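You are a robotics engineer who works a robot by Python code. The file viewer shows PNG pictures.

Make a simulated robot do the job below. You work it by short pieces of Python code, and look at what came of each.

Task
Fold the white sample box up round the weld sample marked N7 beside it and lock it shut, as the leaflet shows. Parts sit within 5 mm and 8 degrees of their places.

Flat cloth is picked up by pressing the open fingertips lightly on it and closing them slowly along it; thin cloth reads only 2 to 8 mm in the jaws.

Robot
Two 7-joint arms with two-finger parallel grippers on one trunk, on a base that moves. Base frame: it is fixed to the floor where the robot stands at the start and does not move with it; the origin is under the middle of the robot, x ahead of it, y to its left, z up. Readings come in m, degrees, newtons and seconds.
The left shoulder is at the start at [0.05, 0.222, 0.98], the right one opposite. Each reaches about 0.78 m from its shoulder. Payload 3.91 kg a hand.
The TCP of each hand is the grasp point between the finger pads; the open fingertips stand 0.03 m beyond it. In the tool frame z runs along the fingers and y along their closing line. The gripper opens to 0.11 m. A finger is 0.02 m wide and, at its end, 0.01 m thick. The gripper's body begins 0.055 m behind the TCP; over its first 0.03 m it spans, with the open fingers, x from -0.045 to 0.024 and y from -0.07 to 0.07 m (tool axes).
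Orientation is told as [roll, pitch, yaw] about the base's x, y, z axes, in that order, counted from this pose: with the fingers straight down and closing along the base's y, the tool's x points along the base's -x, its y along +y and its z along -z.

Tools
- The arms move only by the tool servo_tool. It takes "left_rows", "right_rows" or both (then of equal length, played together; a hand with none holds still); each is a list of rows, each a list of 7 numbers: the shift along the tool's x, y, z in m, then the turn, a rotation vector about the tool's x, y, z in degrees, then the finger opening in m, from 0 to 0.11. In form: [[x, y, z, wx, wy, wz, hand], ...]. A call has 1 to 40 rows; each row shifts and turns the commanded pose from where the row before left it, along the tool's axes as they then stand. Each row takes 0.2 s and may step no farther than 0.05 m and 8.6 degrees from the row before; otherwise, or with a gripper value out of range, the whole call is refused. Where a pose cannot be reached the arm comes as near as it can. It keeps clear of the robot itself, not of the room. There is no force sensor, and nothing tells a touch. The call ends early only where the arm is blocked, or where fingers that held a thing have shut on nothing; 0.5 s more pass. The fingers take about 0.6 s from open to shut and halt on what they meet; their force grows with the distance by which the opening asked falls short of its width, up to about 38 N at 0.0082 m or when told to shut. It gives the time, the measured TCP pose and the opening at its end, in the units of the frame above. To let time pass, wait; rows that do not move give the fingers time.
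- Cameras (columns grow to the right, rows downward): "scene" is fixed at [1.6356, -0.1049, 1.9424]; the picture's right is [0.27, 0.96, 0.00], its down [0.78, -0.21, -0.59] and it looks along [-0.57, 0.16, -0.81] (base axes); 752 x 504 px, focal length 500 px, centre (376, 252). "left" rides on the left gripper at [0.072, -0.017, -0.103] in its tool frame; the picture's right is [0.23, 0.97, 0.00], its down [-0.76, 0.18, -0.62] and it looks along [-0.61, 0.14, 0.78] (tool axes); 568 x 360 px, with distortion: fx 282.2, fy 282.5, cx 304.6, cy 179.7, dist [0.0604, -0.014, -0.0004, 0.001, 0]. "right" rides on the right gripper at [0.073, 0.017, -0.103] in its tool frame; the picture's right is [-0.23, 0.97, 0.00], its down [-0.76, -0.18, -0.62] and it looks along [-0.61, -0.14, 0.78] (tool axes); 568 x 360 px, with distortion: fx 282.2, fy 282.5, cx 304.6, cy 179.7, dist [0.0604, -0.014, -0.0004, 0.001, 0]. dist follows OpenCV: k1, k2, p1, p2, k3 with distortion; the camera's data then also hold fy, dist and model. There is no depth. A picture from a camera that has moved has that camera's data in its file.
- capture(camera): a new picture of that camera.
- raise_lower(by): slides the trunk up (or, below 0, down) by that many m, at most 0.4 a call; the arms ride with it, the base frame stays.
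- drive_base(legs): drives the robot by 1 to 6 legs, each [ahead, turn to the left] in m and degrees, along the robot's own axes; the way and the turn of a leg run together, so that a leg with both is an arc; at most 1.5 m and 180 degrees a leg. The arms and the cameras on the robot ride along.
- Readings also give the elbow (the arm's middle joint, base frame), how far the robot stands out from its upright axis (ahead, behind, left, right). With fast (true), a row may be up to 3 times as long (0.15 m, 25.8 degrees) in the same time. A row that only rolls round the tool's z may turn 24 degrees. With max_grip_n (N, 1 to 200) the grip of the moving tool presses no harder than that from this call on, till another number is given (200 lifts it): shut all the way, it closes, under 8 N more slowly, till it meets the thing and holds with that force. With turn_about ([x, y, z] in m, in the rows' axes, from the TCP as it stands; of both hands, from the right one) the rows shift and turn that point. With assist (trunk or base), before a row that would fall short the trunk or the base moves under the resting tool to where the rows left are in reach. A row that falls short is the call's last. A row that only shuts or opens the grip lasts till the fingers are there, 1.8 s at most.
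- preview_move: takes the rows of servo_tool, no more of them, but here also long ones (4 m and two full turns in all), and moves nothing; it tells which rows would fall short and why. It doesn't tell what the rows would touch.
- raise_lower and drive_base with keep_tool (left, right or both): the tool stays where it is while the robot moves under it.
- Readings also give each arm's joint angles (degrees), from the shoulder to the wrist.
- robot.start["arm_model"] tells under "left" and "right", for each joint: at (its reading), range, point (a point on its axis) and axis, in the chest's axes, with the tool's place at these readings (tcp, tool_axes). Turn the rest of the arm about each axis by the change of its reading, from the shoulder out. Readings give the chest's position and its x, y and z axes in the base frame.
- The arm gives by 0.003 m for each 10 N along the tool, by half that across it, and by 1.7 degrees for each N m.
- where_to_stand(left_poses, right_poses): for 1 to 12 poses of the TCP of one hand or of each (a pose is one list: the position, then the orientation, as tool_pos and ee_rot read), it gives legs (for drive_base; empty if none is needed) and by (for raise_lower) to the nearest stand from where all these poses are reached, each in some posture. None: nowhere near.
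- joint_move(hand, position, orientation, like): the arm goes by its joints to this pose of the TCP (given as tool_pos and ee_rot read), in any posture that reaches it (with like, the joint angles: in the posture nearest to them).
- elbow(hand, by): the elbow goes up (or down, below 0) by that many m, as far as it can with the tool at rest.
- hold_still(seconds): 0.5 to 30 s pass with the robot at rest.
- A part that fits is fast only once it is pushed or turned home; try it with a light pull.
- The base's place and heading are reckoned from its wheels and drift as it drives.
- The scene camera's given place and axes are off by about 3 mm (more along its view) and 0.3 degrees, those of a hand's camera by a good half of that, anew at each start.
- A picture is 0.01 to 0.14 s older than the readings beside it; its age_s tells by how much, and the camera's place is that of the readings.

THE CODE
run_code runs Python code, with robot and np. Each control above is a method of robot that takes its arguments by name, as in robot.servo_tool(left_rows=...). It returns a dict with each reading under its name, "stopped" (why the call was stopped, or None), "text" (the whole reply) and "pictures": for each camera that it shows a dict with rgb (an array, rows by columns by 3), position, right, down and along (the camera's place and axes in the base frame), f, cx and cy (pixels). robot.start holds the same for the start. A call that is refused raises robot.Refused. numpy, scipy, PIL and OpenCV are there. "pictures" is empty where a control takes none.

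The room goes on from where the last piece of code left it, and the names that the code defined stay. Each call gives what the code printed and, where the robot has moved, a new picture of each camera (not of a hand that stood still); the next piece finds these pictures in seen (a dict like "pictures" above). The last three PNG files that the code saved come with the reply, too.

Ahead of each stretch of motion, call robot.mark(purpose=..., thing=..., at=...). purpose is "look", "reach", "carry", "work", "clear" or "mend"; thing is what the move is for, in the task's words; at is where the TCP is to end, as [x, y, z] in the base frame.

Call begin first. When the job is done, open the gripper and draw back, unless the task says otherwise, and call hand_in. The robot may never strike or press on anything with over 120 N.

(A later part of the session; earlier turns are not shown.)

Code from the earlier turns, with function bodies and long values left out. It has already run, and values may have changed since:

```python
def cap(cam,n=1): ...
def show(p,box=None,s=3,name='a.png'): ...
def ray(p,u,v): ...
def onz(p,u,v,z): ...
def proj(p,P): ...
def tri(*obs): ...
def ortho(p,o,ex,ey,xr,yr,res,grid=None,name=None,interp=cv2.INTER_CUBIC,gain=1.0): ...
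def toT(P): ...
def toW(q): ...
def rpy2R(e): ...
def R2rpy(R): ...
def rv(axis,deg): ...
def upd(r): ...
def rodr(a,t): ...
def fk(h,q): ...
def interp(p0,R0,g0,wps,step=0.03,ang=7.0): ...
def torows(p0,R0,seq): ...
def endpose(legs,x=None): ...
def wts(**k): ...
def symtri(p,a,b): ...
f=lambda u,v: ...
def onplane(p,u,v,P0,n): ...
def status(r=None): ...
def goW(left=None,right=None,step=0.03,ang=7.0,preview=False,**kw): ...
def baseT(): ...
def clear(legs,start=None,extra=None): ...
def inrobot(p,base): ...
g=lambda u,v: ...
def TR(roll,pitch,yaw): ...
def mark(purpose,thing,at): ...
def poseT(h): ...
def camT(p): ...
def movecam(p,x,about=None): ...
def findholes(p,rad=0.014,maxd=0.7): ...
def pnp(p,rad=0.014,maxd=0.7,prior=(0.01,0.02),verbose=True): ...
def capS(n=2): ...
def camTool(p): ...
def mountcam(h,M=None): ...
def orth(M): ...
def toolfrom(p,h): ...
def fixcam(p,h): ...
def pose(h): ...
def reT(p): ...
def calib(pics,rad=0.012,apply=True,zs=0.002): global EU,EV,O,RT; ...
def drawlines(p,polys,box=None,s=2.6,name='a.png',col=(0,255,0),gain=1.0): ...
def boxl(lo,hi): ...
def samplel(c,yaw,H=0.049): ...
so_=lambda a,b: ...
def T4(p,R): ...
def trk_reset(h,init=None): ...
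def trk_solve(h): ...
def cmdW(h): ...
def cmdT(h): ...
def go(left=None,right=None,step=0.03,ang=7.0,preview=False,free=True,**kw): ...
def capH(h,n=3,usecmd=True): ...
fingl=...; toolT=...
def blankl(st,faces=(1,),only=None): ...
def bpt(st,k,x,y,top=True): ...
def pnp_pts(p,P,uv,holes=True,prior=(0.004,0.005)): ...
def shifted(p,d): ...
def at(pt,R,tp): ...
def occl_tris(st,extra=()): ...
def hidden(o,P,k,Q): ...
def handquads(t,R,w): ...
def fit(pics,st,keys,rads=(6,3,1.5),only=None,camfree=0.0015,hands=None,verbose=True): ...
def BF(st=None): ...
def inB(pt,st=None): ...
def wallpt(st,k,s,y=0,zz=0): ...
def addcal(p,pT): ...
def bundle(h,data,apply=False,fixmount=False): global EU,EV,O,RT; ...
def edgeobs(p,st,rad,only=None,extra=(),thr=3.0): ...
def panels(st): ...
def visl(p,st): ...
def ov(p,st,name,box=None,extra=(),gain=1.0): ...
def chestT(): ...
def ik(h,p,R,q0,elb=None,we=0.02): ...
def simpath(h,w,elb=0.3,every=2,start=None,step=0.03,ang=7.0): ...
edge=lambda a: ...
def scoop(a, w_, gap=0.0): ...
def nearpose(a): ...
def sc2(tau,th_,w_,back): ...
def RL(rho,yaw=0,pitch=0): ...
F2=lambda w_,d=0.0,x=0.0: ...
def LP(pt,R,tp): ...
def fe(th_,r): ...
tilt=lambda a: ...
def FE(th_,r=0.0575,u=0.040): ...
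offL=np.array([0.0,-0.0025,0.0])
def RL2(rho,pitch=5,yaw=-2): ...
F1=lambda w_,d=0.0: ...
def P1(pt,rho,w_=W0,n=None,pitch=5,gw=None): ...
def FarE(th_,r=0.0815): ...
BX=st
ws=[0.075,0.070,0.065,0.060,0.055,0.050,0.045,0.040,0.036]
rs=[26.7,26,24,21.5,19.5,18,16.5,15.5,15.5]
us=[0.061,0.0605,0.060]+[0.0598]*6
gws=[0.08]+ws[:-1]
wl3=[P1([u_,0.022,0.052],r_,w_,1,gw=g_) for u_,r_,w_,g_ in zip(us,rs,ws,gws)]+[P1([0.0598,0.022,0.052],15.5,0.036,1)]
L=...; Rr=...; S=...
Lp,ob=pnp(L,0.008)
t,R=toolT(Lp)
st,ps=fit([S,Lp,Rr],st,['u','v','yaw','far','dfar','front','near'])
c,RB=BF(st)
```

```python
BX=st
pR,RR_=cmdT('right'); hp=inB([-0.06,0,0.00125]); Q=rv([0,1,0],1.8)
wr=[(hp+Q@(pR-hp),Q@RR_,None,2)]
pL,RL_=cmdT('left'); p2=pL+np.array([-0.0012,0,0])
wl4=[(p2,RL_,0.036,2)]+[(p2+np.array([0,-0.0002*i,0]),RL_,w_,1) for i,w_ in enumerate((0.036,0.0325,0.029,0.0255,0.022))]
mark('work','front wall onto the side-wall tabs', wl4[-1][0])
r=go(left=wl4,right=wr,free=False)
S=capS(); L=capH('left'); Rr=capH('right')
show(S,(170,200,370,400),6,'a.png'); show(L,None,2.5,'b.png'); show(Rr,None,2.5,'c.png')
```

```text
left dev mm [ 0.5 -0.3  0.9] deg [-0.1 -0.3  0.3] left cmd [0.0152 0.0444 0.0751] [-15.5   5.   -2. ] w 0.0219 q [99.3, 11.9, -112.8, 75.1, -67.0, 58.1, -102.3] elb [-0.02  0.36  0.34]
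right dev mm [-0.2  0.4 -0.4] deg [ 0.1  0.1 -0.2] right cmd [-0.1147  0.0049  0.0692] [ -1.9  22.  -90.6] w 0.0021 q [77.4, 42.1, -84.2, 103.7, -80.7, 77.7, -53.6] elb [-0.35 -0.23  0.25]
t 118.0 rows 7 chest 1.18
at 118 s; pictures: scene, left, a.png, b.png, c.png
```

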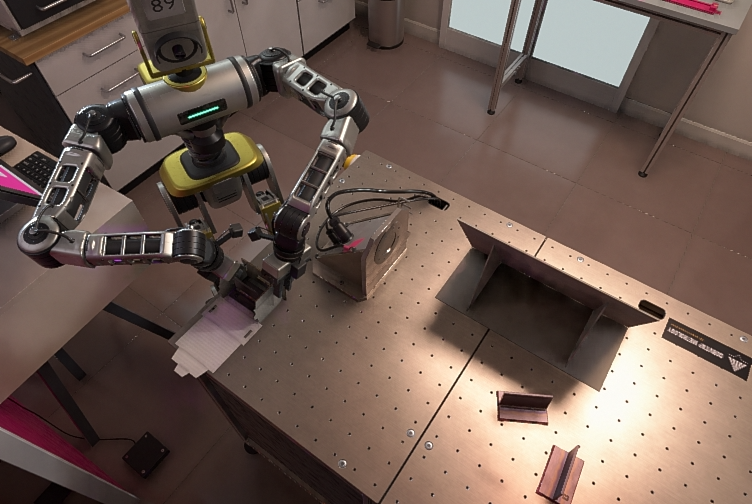

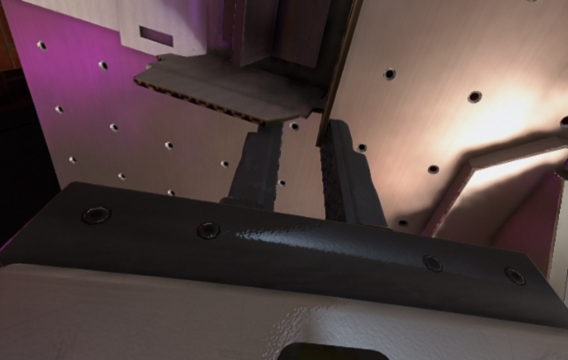

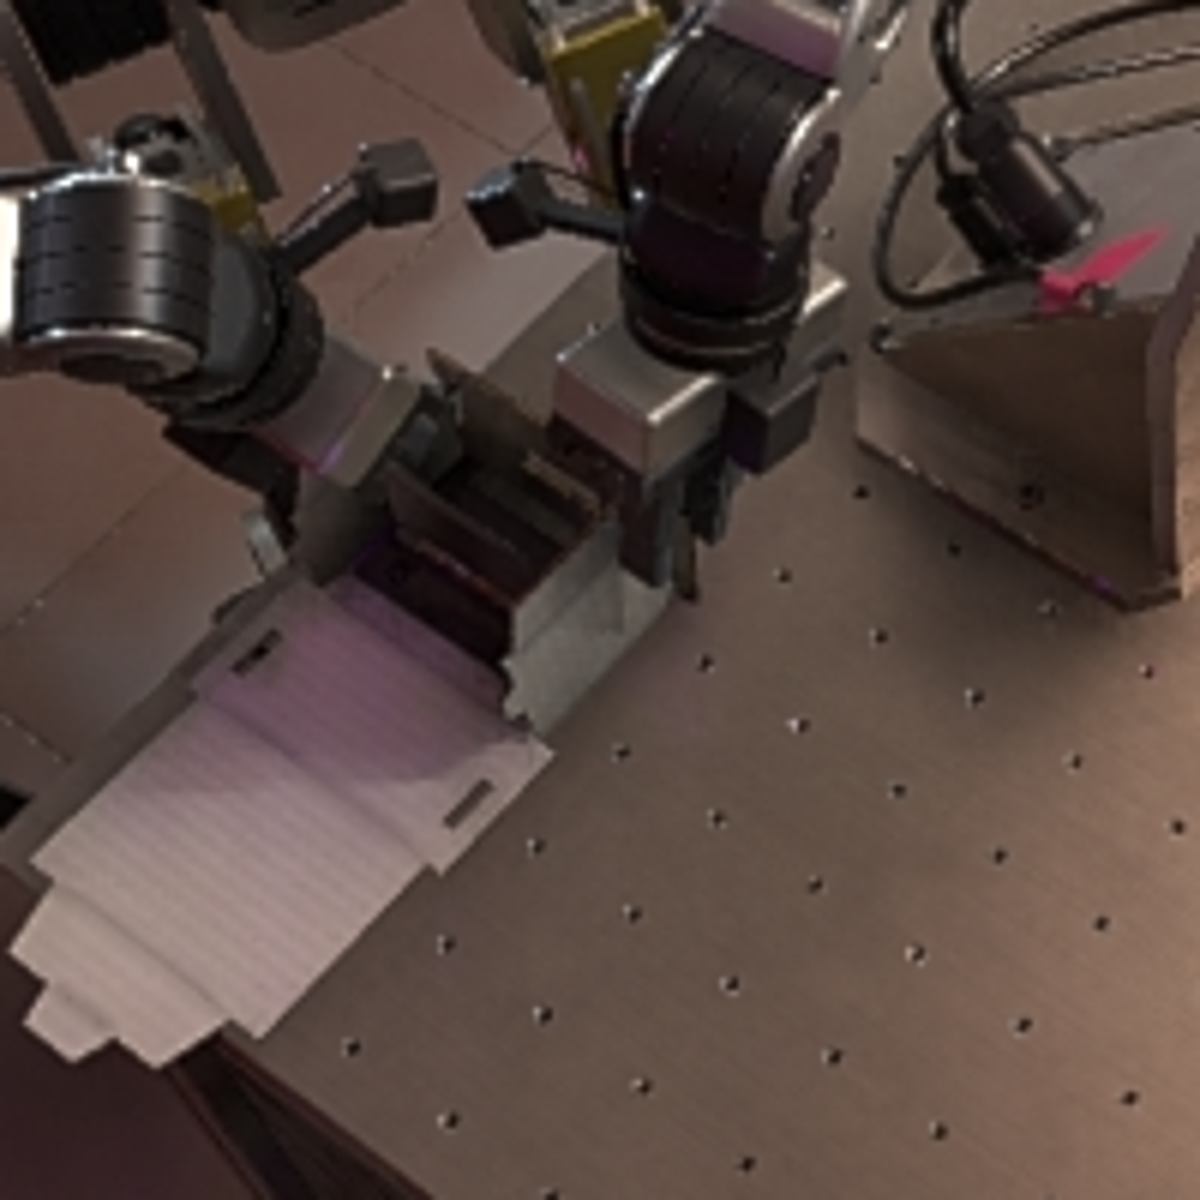

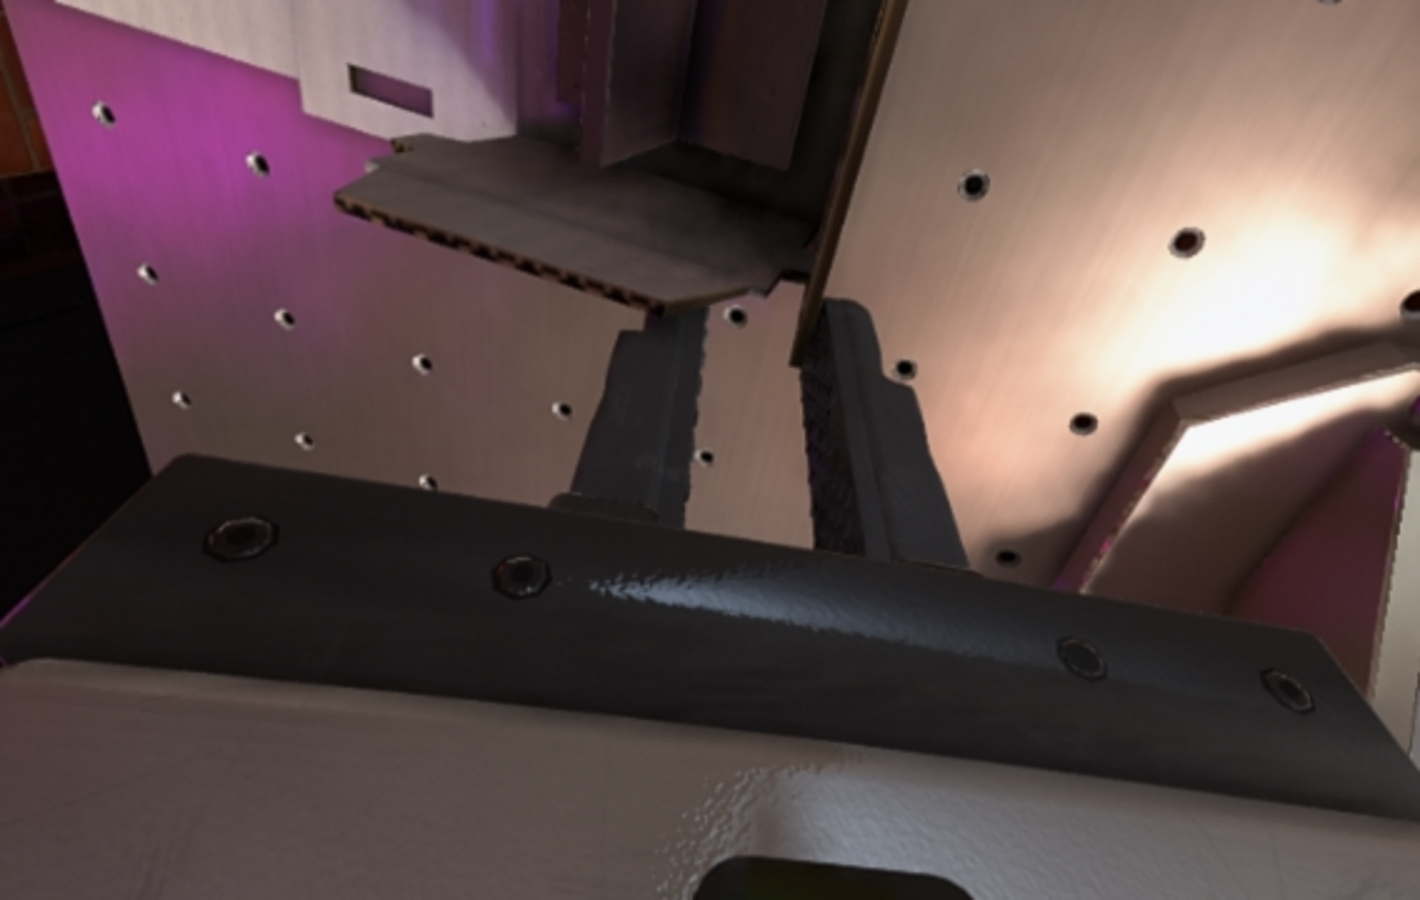

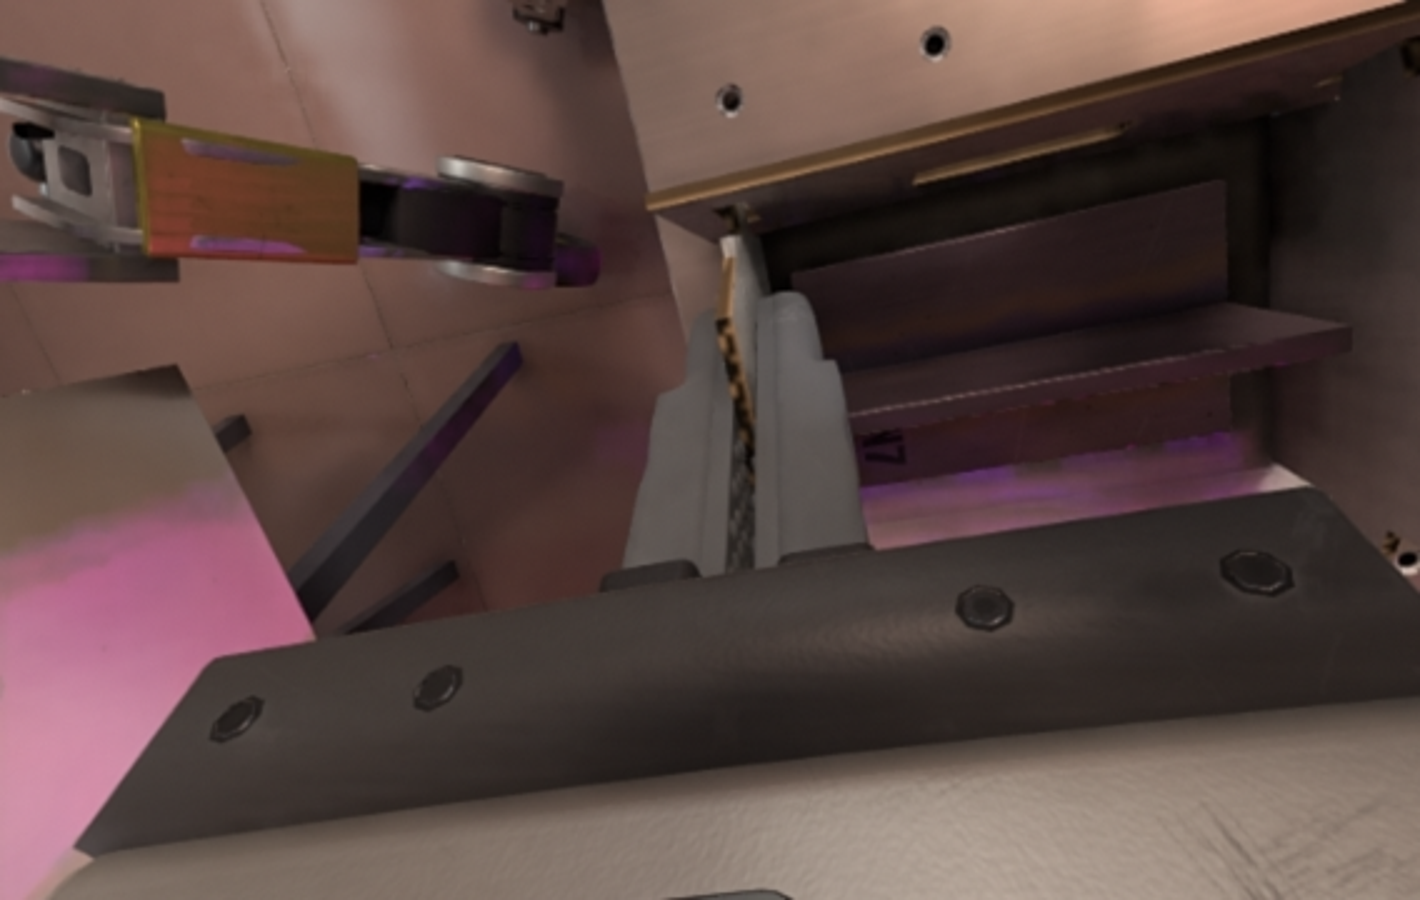

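```python
Lp,ob=pnp(L,0.008); t,R=toolT(Lp)
st=dict(BX,far=91.5,near=91.5,front=82)
st,ps=fit([S,Lp,Rr],st,['u','v','yaw','far','dfar','front','near'])
c,RB=BF(st)
for tp in (F1(0.022),F2(0.022,0,0.01),F2(0.022,0,-0.01)): print(RB.T@(t+R@tp-c))
tipv=(RB.T@(t+R@F2(0.022,0,0.0)-c))[1]
d=min(0.0075,tipv-0.0435); print(d)
pL,RL_=cmdT('left')
r=go(left=[(pL+np.array([0,-d,0.0022]),RL_,None,4)],free=False)
S=capS(); L=capH('left'); Rr=capH('right')
Lp,ob=pnp(L,0.008); t,R=toolT(Lp)
st,ps=fit([S,Lp,Rr],dict(st,front=89),['u','v','yaw','far','dfar','front','near'])
show(S,(170,200,370,400),6,'a.png'); show(L,(230,30,430,190),7,'b.png'); show(Rr,None,2.5,'c.png')
```

```text
holes 11 med err 0.31 bad 0 dpos mm [ 0.8203 -2.6313  1.508 ] drot [-0.0479  0.1384  0.3073]
fit {'u': -0.0572, 'v': -0.0043, 'yaw': -0.3, 'far': 91.7, 'dfar': -0.5, 'front': 82.0, 'near': 91.7} cam mm [ 0.  -0.8 -0.7  0.2 -0.5  0.1] n 621 inl 0.9
[0.06   0.0283 0.0516]
[0.06   0.0495 0.0457]
[0.0799 0.049  0.0439]
0.005768491455607622
left dev mm [ 1.5  0.7 -0.5] deg [ 0.  -0.4  0.2] left cmd [0.0152 0.0387 0.0773] [-15.5   5.   -2. ] w 0.0223 q [99.2, 11.1, -112.5, 73.9, -66.8, 58.7, -102.5] elb [-0.03  0.36  0.34]
t 119.1 rows 4 chest 1.18
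holes 11 med err 0.44 bad 1 dpos mm [ 1.0739 -0.6458  0.7277] drot [0.002  0.0255 0.2986]
fit {'u': -0.0574, 'v': -0.0055, 'yaw': -0.7, 'far': 91.2, 'dfar': 0.5, 'front': 84.1, 'near': 92.2} cam mm [-0.2 -0.3 -0.5  0.7 -1.4 -0.1] n 591 inl 0.88
at 119 s; pictures: scene, left, a.png, b.png, c.png
```

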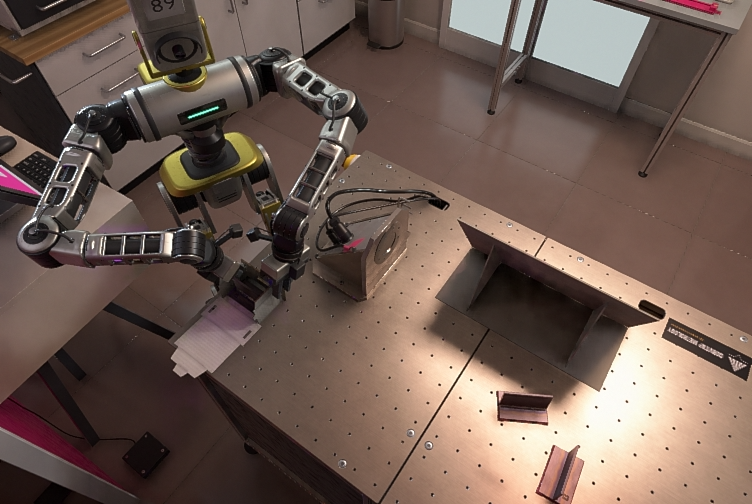

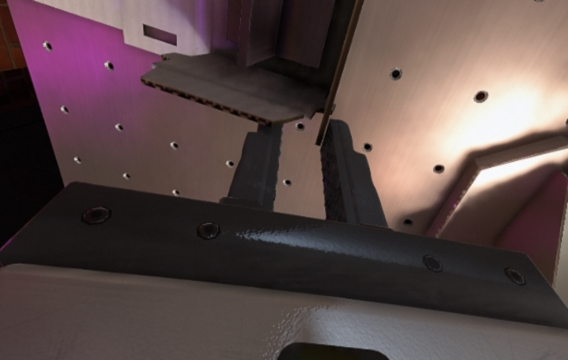

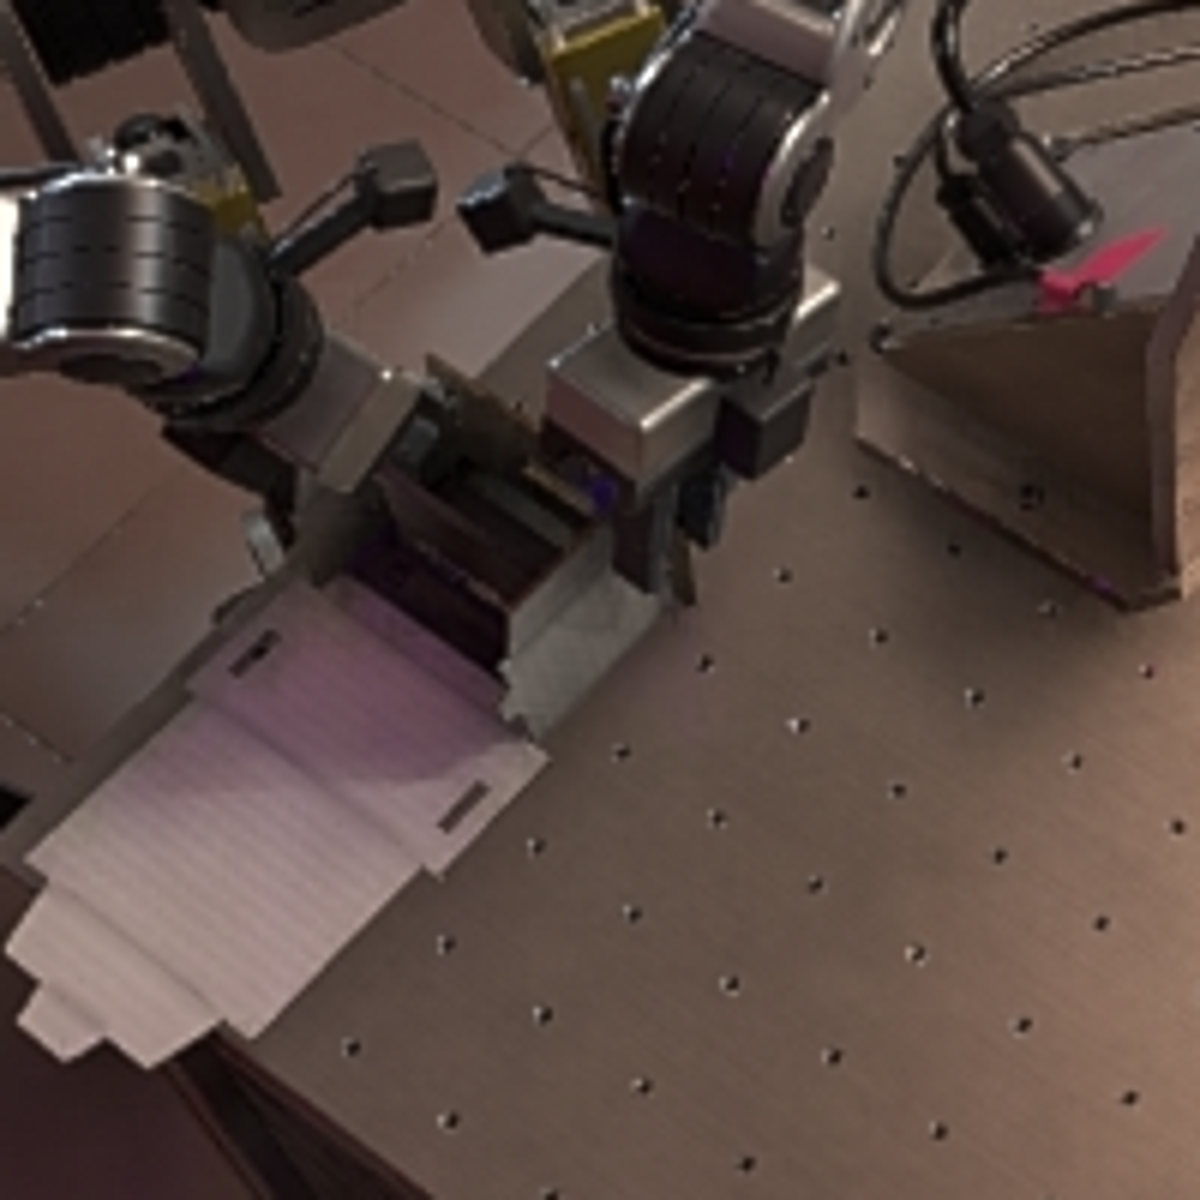

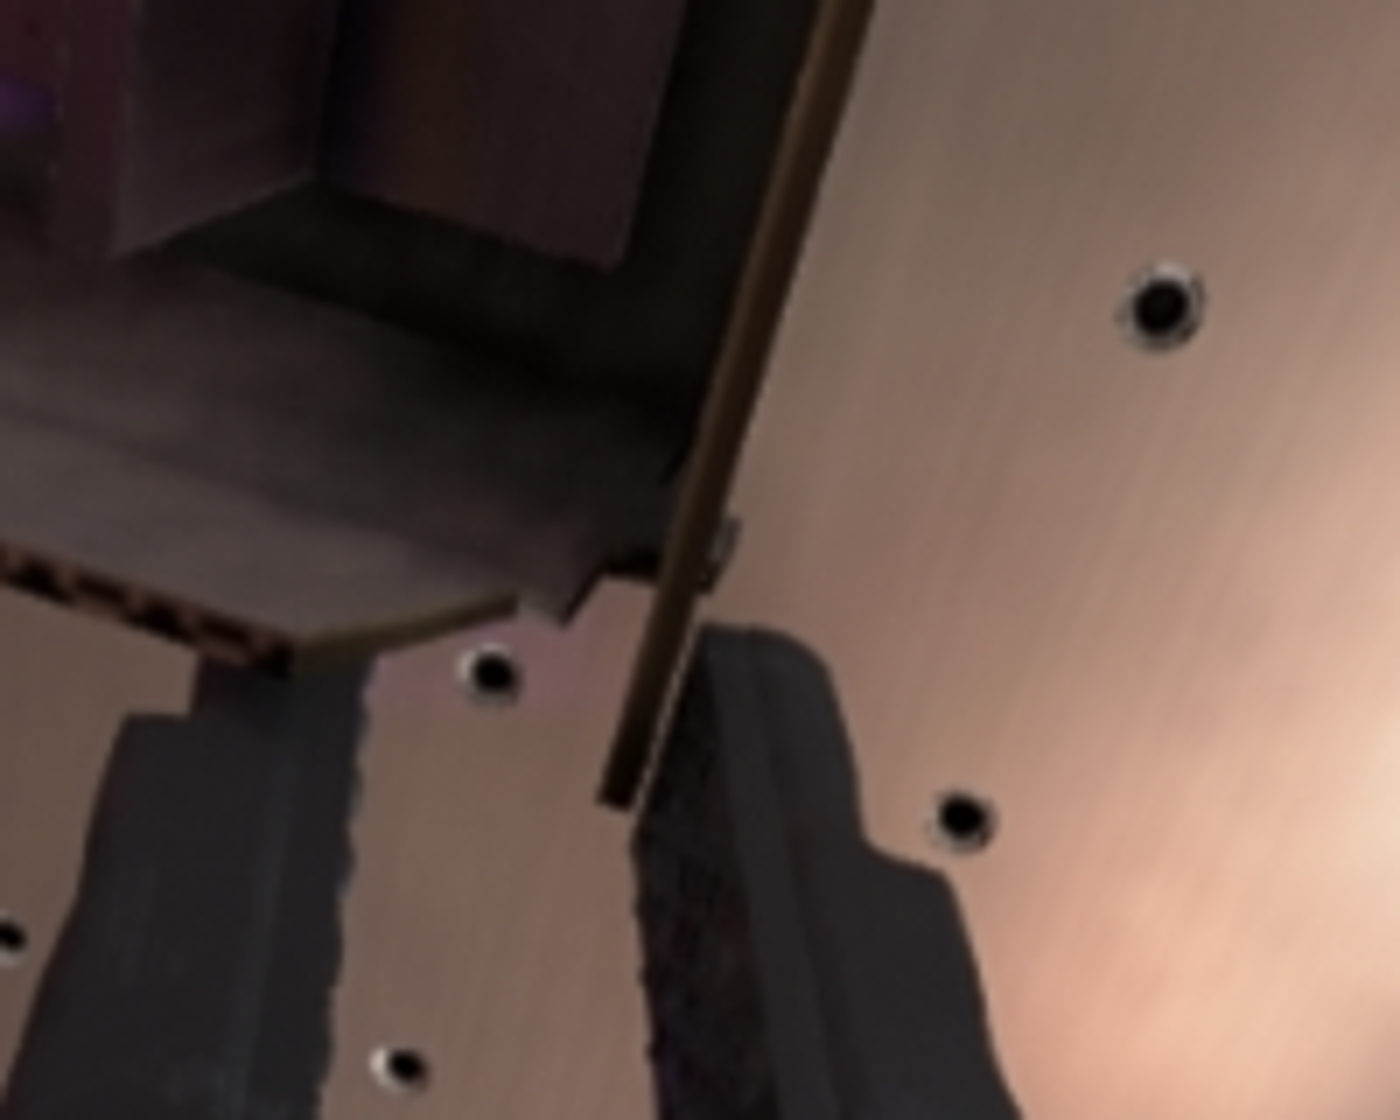

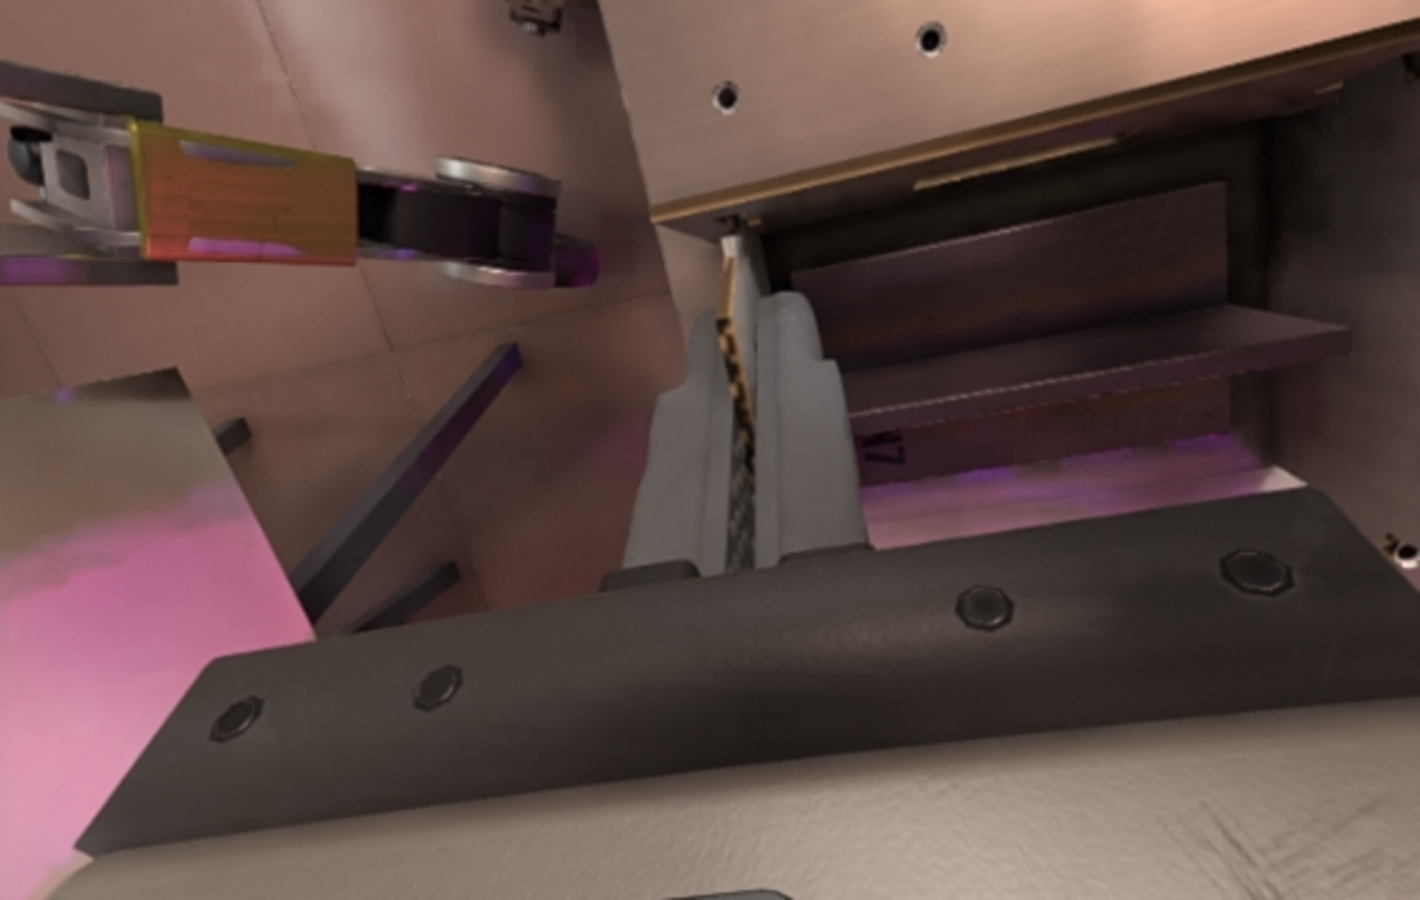

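```python
c,RB=BF(st)
for tp in (F1(0.022),F2(0.022,0,0.01),F2(0.022,0,-0.01)): print(RB.T@(t+R@tp-c))
pL,RL_=cmdT('left')
wl5=[(pL+np.array([0.0005,0.002,0.002]),RL_,None,1),(pL+np.array([0.001,0.001,0.004]),RL_,None,1),(pL+np.array([0.001,-0.004,0.0045]),RL_,None,4)]
mark('work','front wall onto the side-wall tabs', wl5[-1][0])
r=go(left=wl5,free=False)
def look3(guess,keys=('u','v','yaw','far','front','near')):
    global S,L,Rr,Lp,Rp,t,R,st,ps
    S=capS(); L=capH('left'); Rr=capH('right')
    Lp,ob=pnp(L,0.008); t,R=toolT(Lp)
    st,ps=fit([S,Lp,Rr],dict(st,**guess),list(keys))
look3(dict(front=88))
c,RB=BF(st)
for tp in (F1(0.022),F2(0.022,0,0.01),F2(0.022,0,-0.01)): print(RB.T@(t+R@tp-c))
print('right dev',(poseT('right')[0]-cmdT('right')[0])*1000)
show(S,(170,200,370,400),6,'a.png'); show(L,(230,30,430,190),7,'b.png'); show(Rr,None,2.5,'c.png')
```

```text
[0.0605 0.0264 0.053 ]
[0.0604 0.0476 0.0472]
[0.0803 0.0472 0.0454]
left dev mm [1.  0.7 1.3] deg [ 0.1 -0.1  0. ] left cmd [0.0162 0.0347 0.0818] [-15.5   5.   -2. ] w 0.0227 q [99.1, 10.3, -111.8, 72.2, -66.0, 60.0, -103.4] elb [-0.03  0.36  0.34]
t 120.6 rows 6 chest 1.18
holes 13 med err 0.52 bad 3 dpos mm [ 2.4853 -0.5587  1.5646] drot [0.0845 0.5565 0.0765]
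fit {'u': -0.0567, 'v': -0.0073, 'yaw': -1.7, 'far': 91.0, 'front': 85.0, 'near': 91.4} cam mm [-0.1 -0.7 -0.3  0.3 -4.1 -0.2] n 472 inl 0.89
[0.0605 0.0254 0.0579]
[0.06   0.0466 0.0521]
[0.0799 0.0465 0.0501]
right dev [ 0.6855 -0.8706  0.8155]
at 121 s; pictures: scene, left, a.png, b.png, c.png
```

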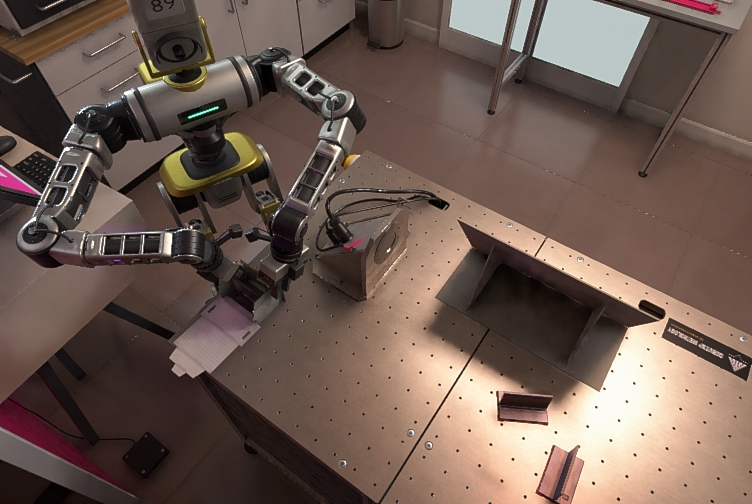

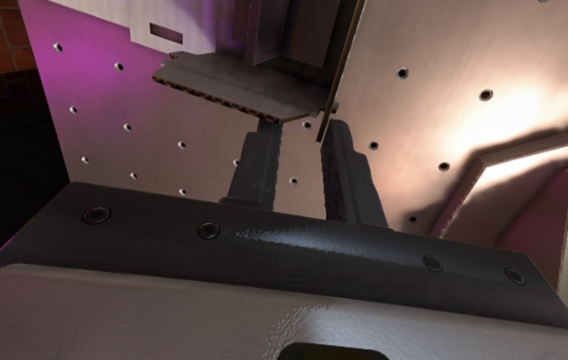

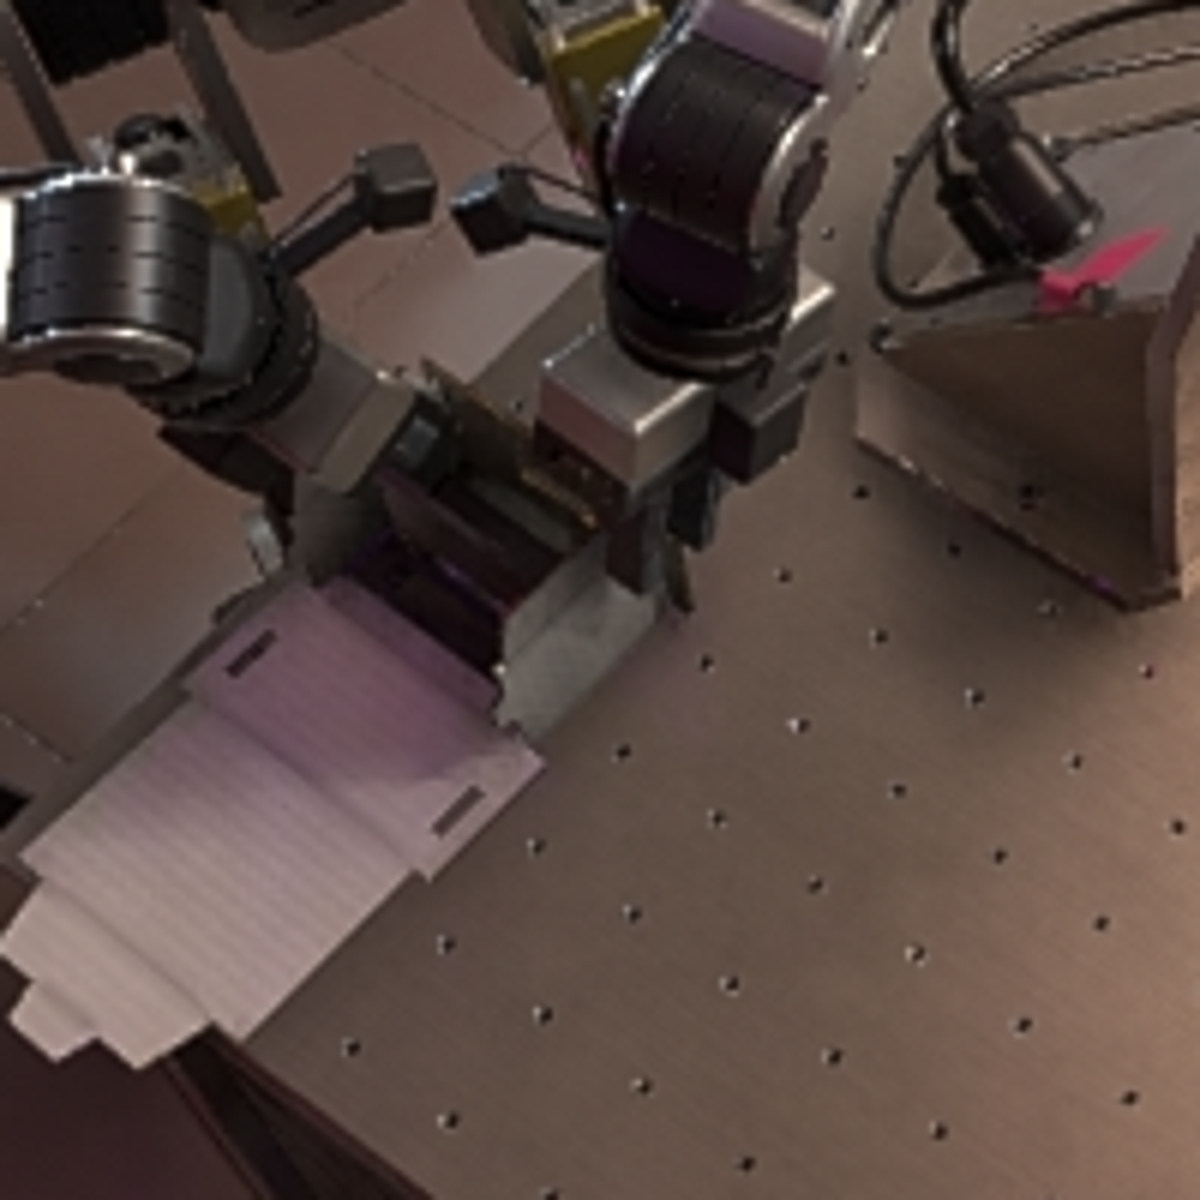

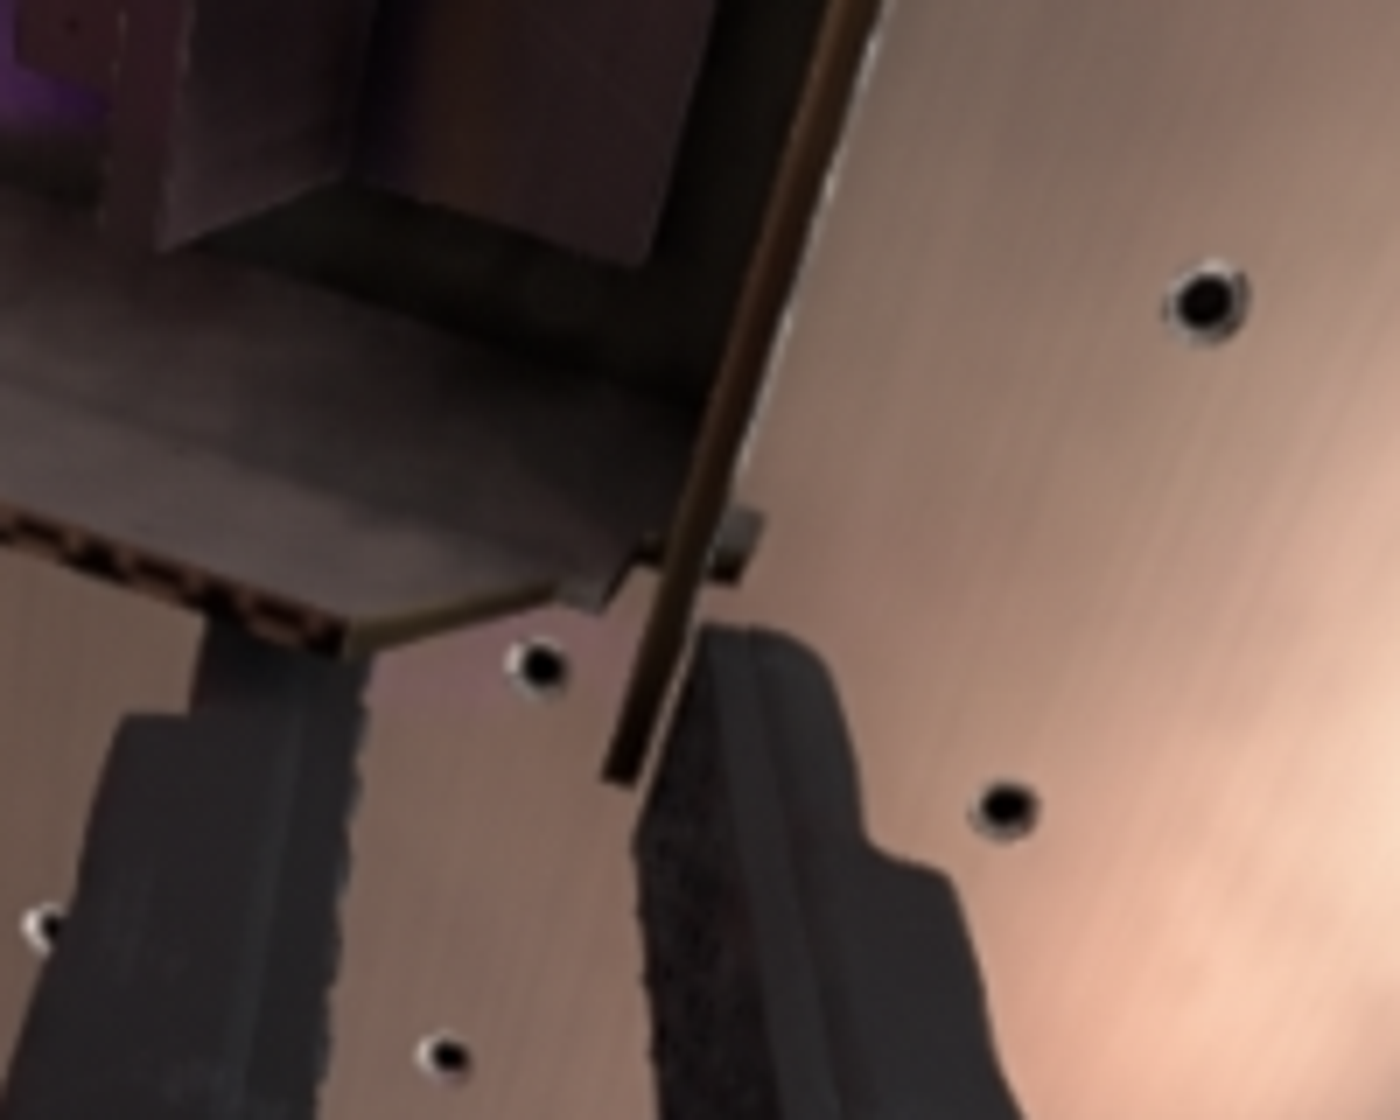

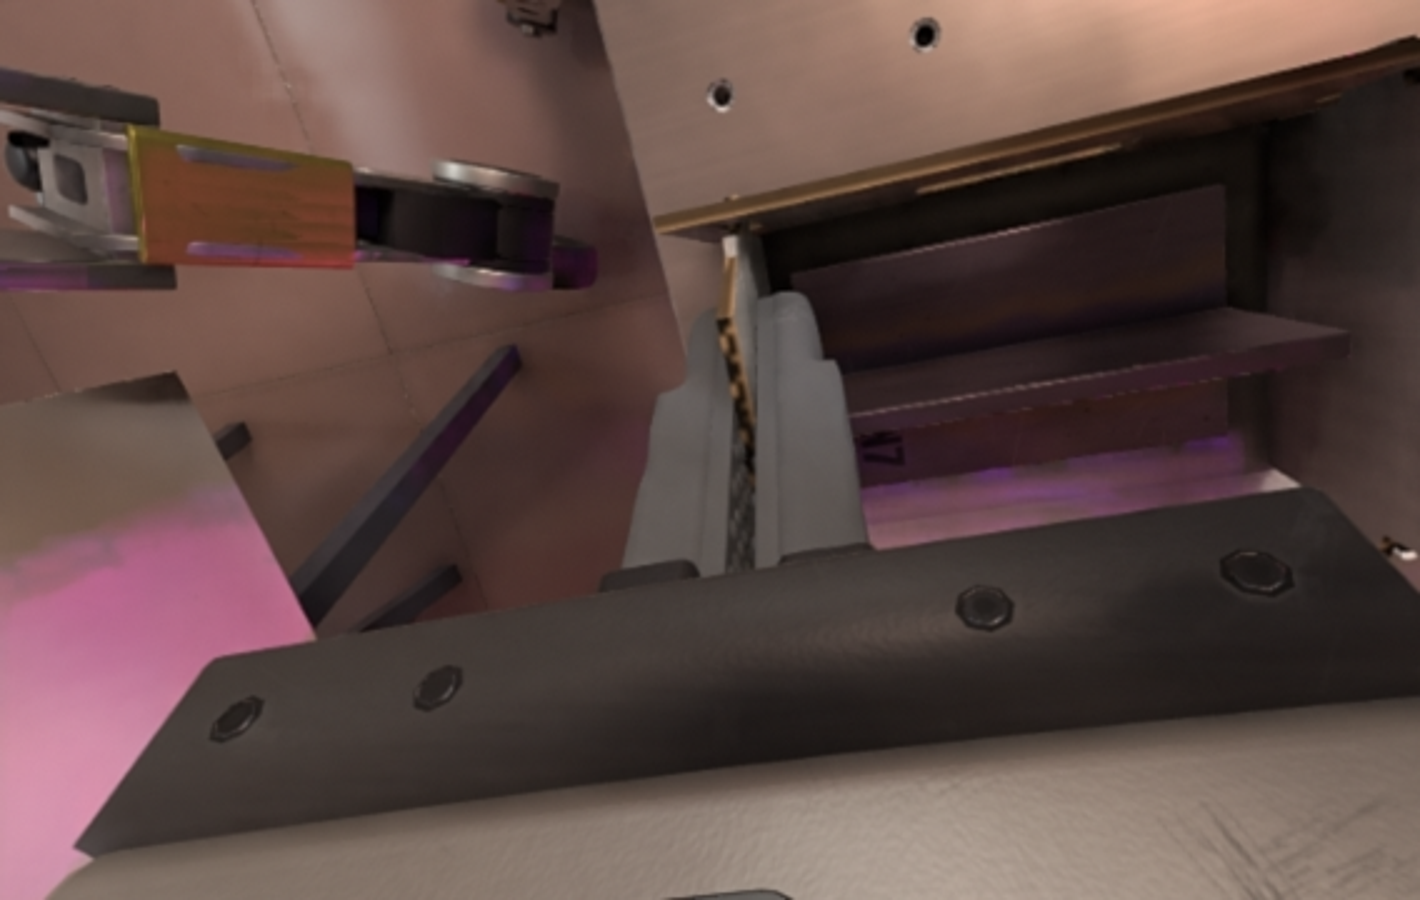

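```python
pL,RL_=cmdT('left'); pR,RR_=cmdT('right')
cl=pL+RL_@[0.072,-0.017,-0.103]; cr=pR+RR_@[0.073,0.017,-0.103]; print(cl,cr,np.linalg.norm(cl-cr))
Q=rv([1,0,0],-1.5); Qz=rv([0,0,1],1.5)
wl6=[(cl+Q@(pL-cl)+[0,0,-0.0005],Q@RL_,None,4)]; wr=[(pR,Qz@RR_,None,4)]
mark('work','front wall onto the side-wall tabs', wl6[-1][0])
r=go(left=wl6,right=wr,free=False)
def look3(guess,keys=('u','v','yaw','far','front','near')):
    global S,L,Rr,Lp,Rp,t,R,st,ps
    S=capS(); L=capH('left'); Rr=capH('right',usecmd=False)
    Lp,ob=pnp(L,0.008); t,R=toolT(Lp)
    st,ps=fit([S,Lp,Rr],dict(st,**guess),list(keys))
look3(dict(front=88))
c,RB=BF(st)
for tp in (F1(0.022),F2(0.022,0,0.01),F2(0.022,0,-0.01)): print(RB.T@(t+R@tp-c))
show(S,(170,200,370,400),6,'a.png'); show(L,(230,30,430,190),7,'b.png'); show(Rr,None,2.5,'c.png')
```

```text
[-0.0461  0.048   0.1915] [-0.0939  0.0341  0.1914] 0.04977605205868589
left dev mm [-0.3  0.8  1.4] deg [ 0.7  0.  -0.1] left cmd [0.0162 0.0318 0.0817] [-17.    4.9  -2.1] w 0.0228 q [99.0, 10.5, -111.5, 72.6, -66.3, 59.2, -103.5] elb [-0.03  0.36  0.34]
right dev mm [ 1.1 -2.6  2.1] deg [ 0.   0.3 -1.6] right cmd [-0.1147  0.0049  0.0692] [ -1.9  22.  -89.1] w 0.0025 q [77.4, 42.2, -84.1, 103.4, -80.7, 77.9, -54.0] elb [-0.35 -0.23  0.25]
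t 121.7 rows 4 chest 1.18
holes 12 med err 0.28 bad 1 dpos mm [-0.1013 -3.3626  2.8256] drot [1.1296 0.0384 0.0426]
fit {'u': -0.0571, 'v': -0.0079, 'yaw': -1.3, 'far': 91.5, 'front': 88.7, 'near': 92.2} cam mm [-0.1  0.5 -0.3  0.1 -0.7 -0.1] n 480 inl 0.93
[0.0598 0.0216 0.0593]
[0.0595 0.0427 0.0533]
[0.0794 0.0425 0.0516]
at 122 s; pictures: scene, a.png, b.png, c.png
```

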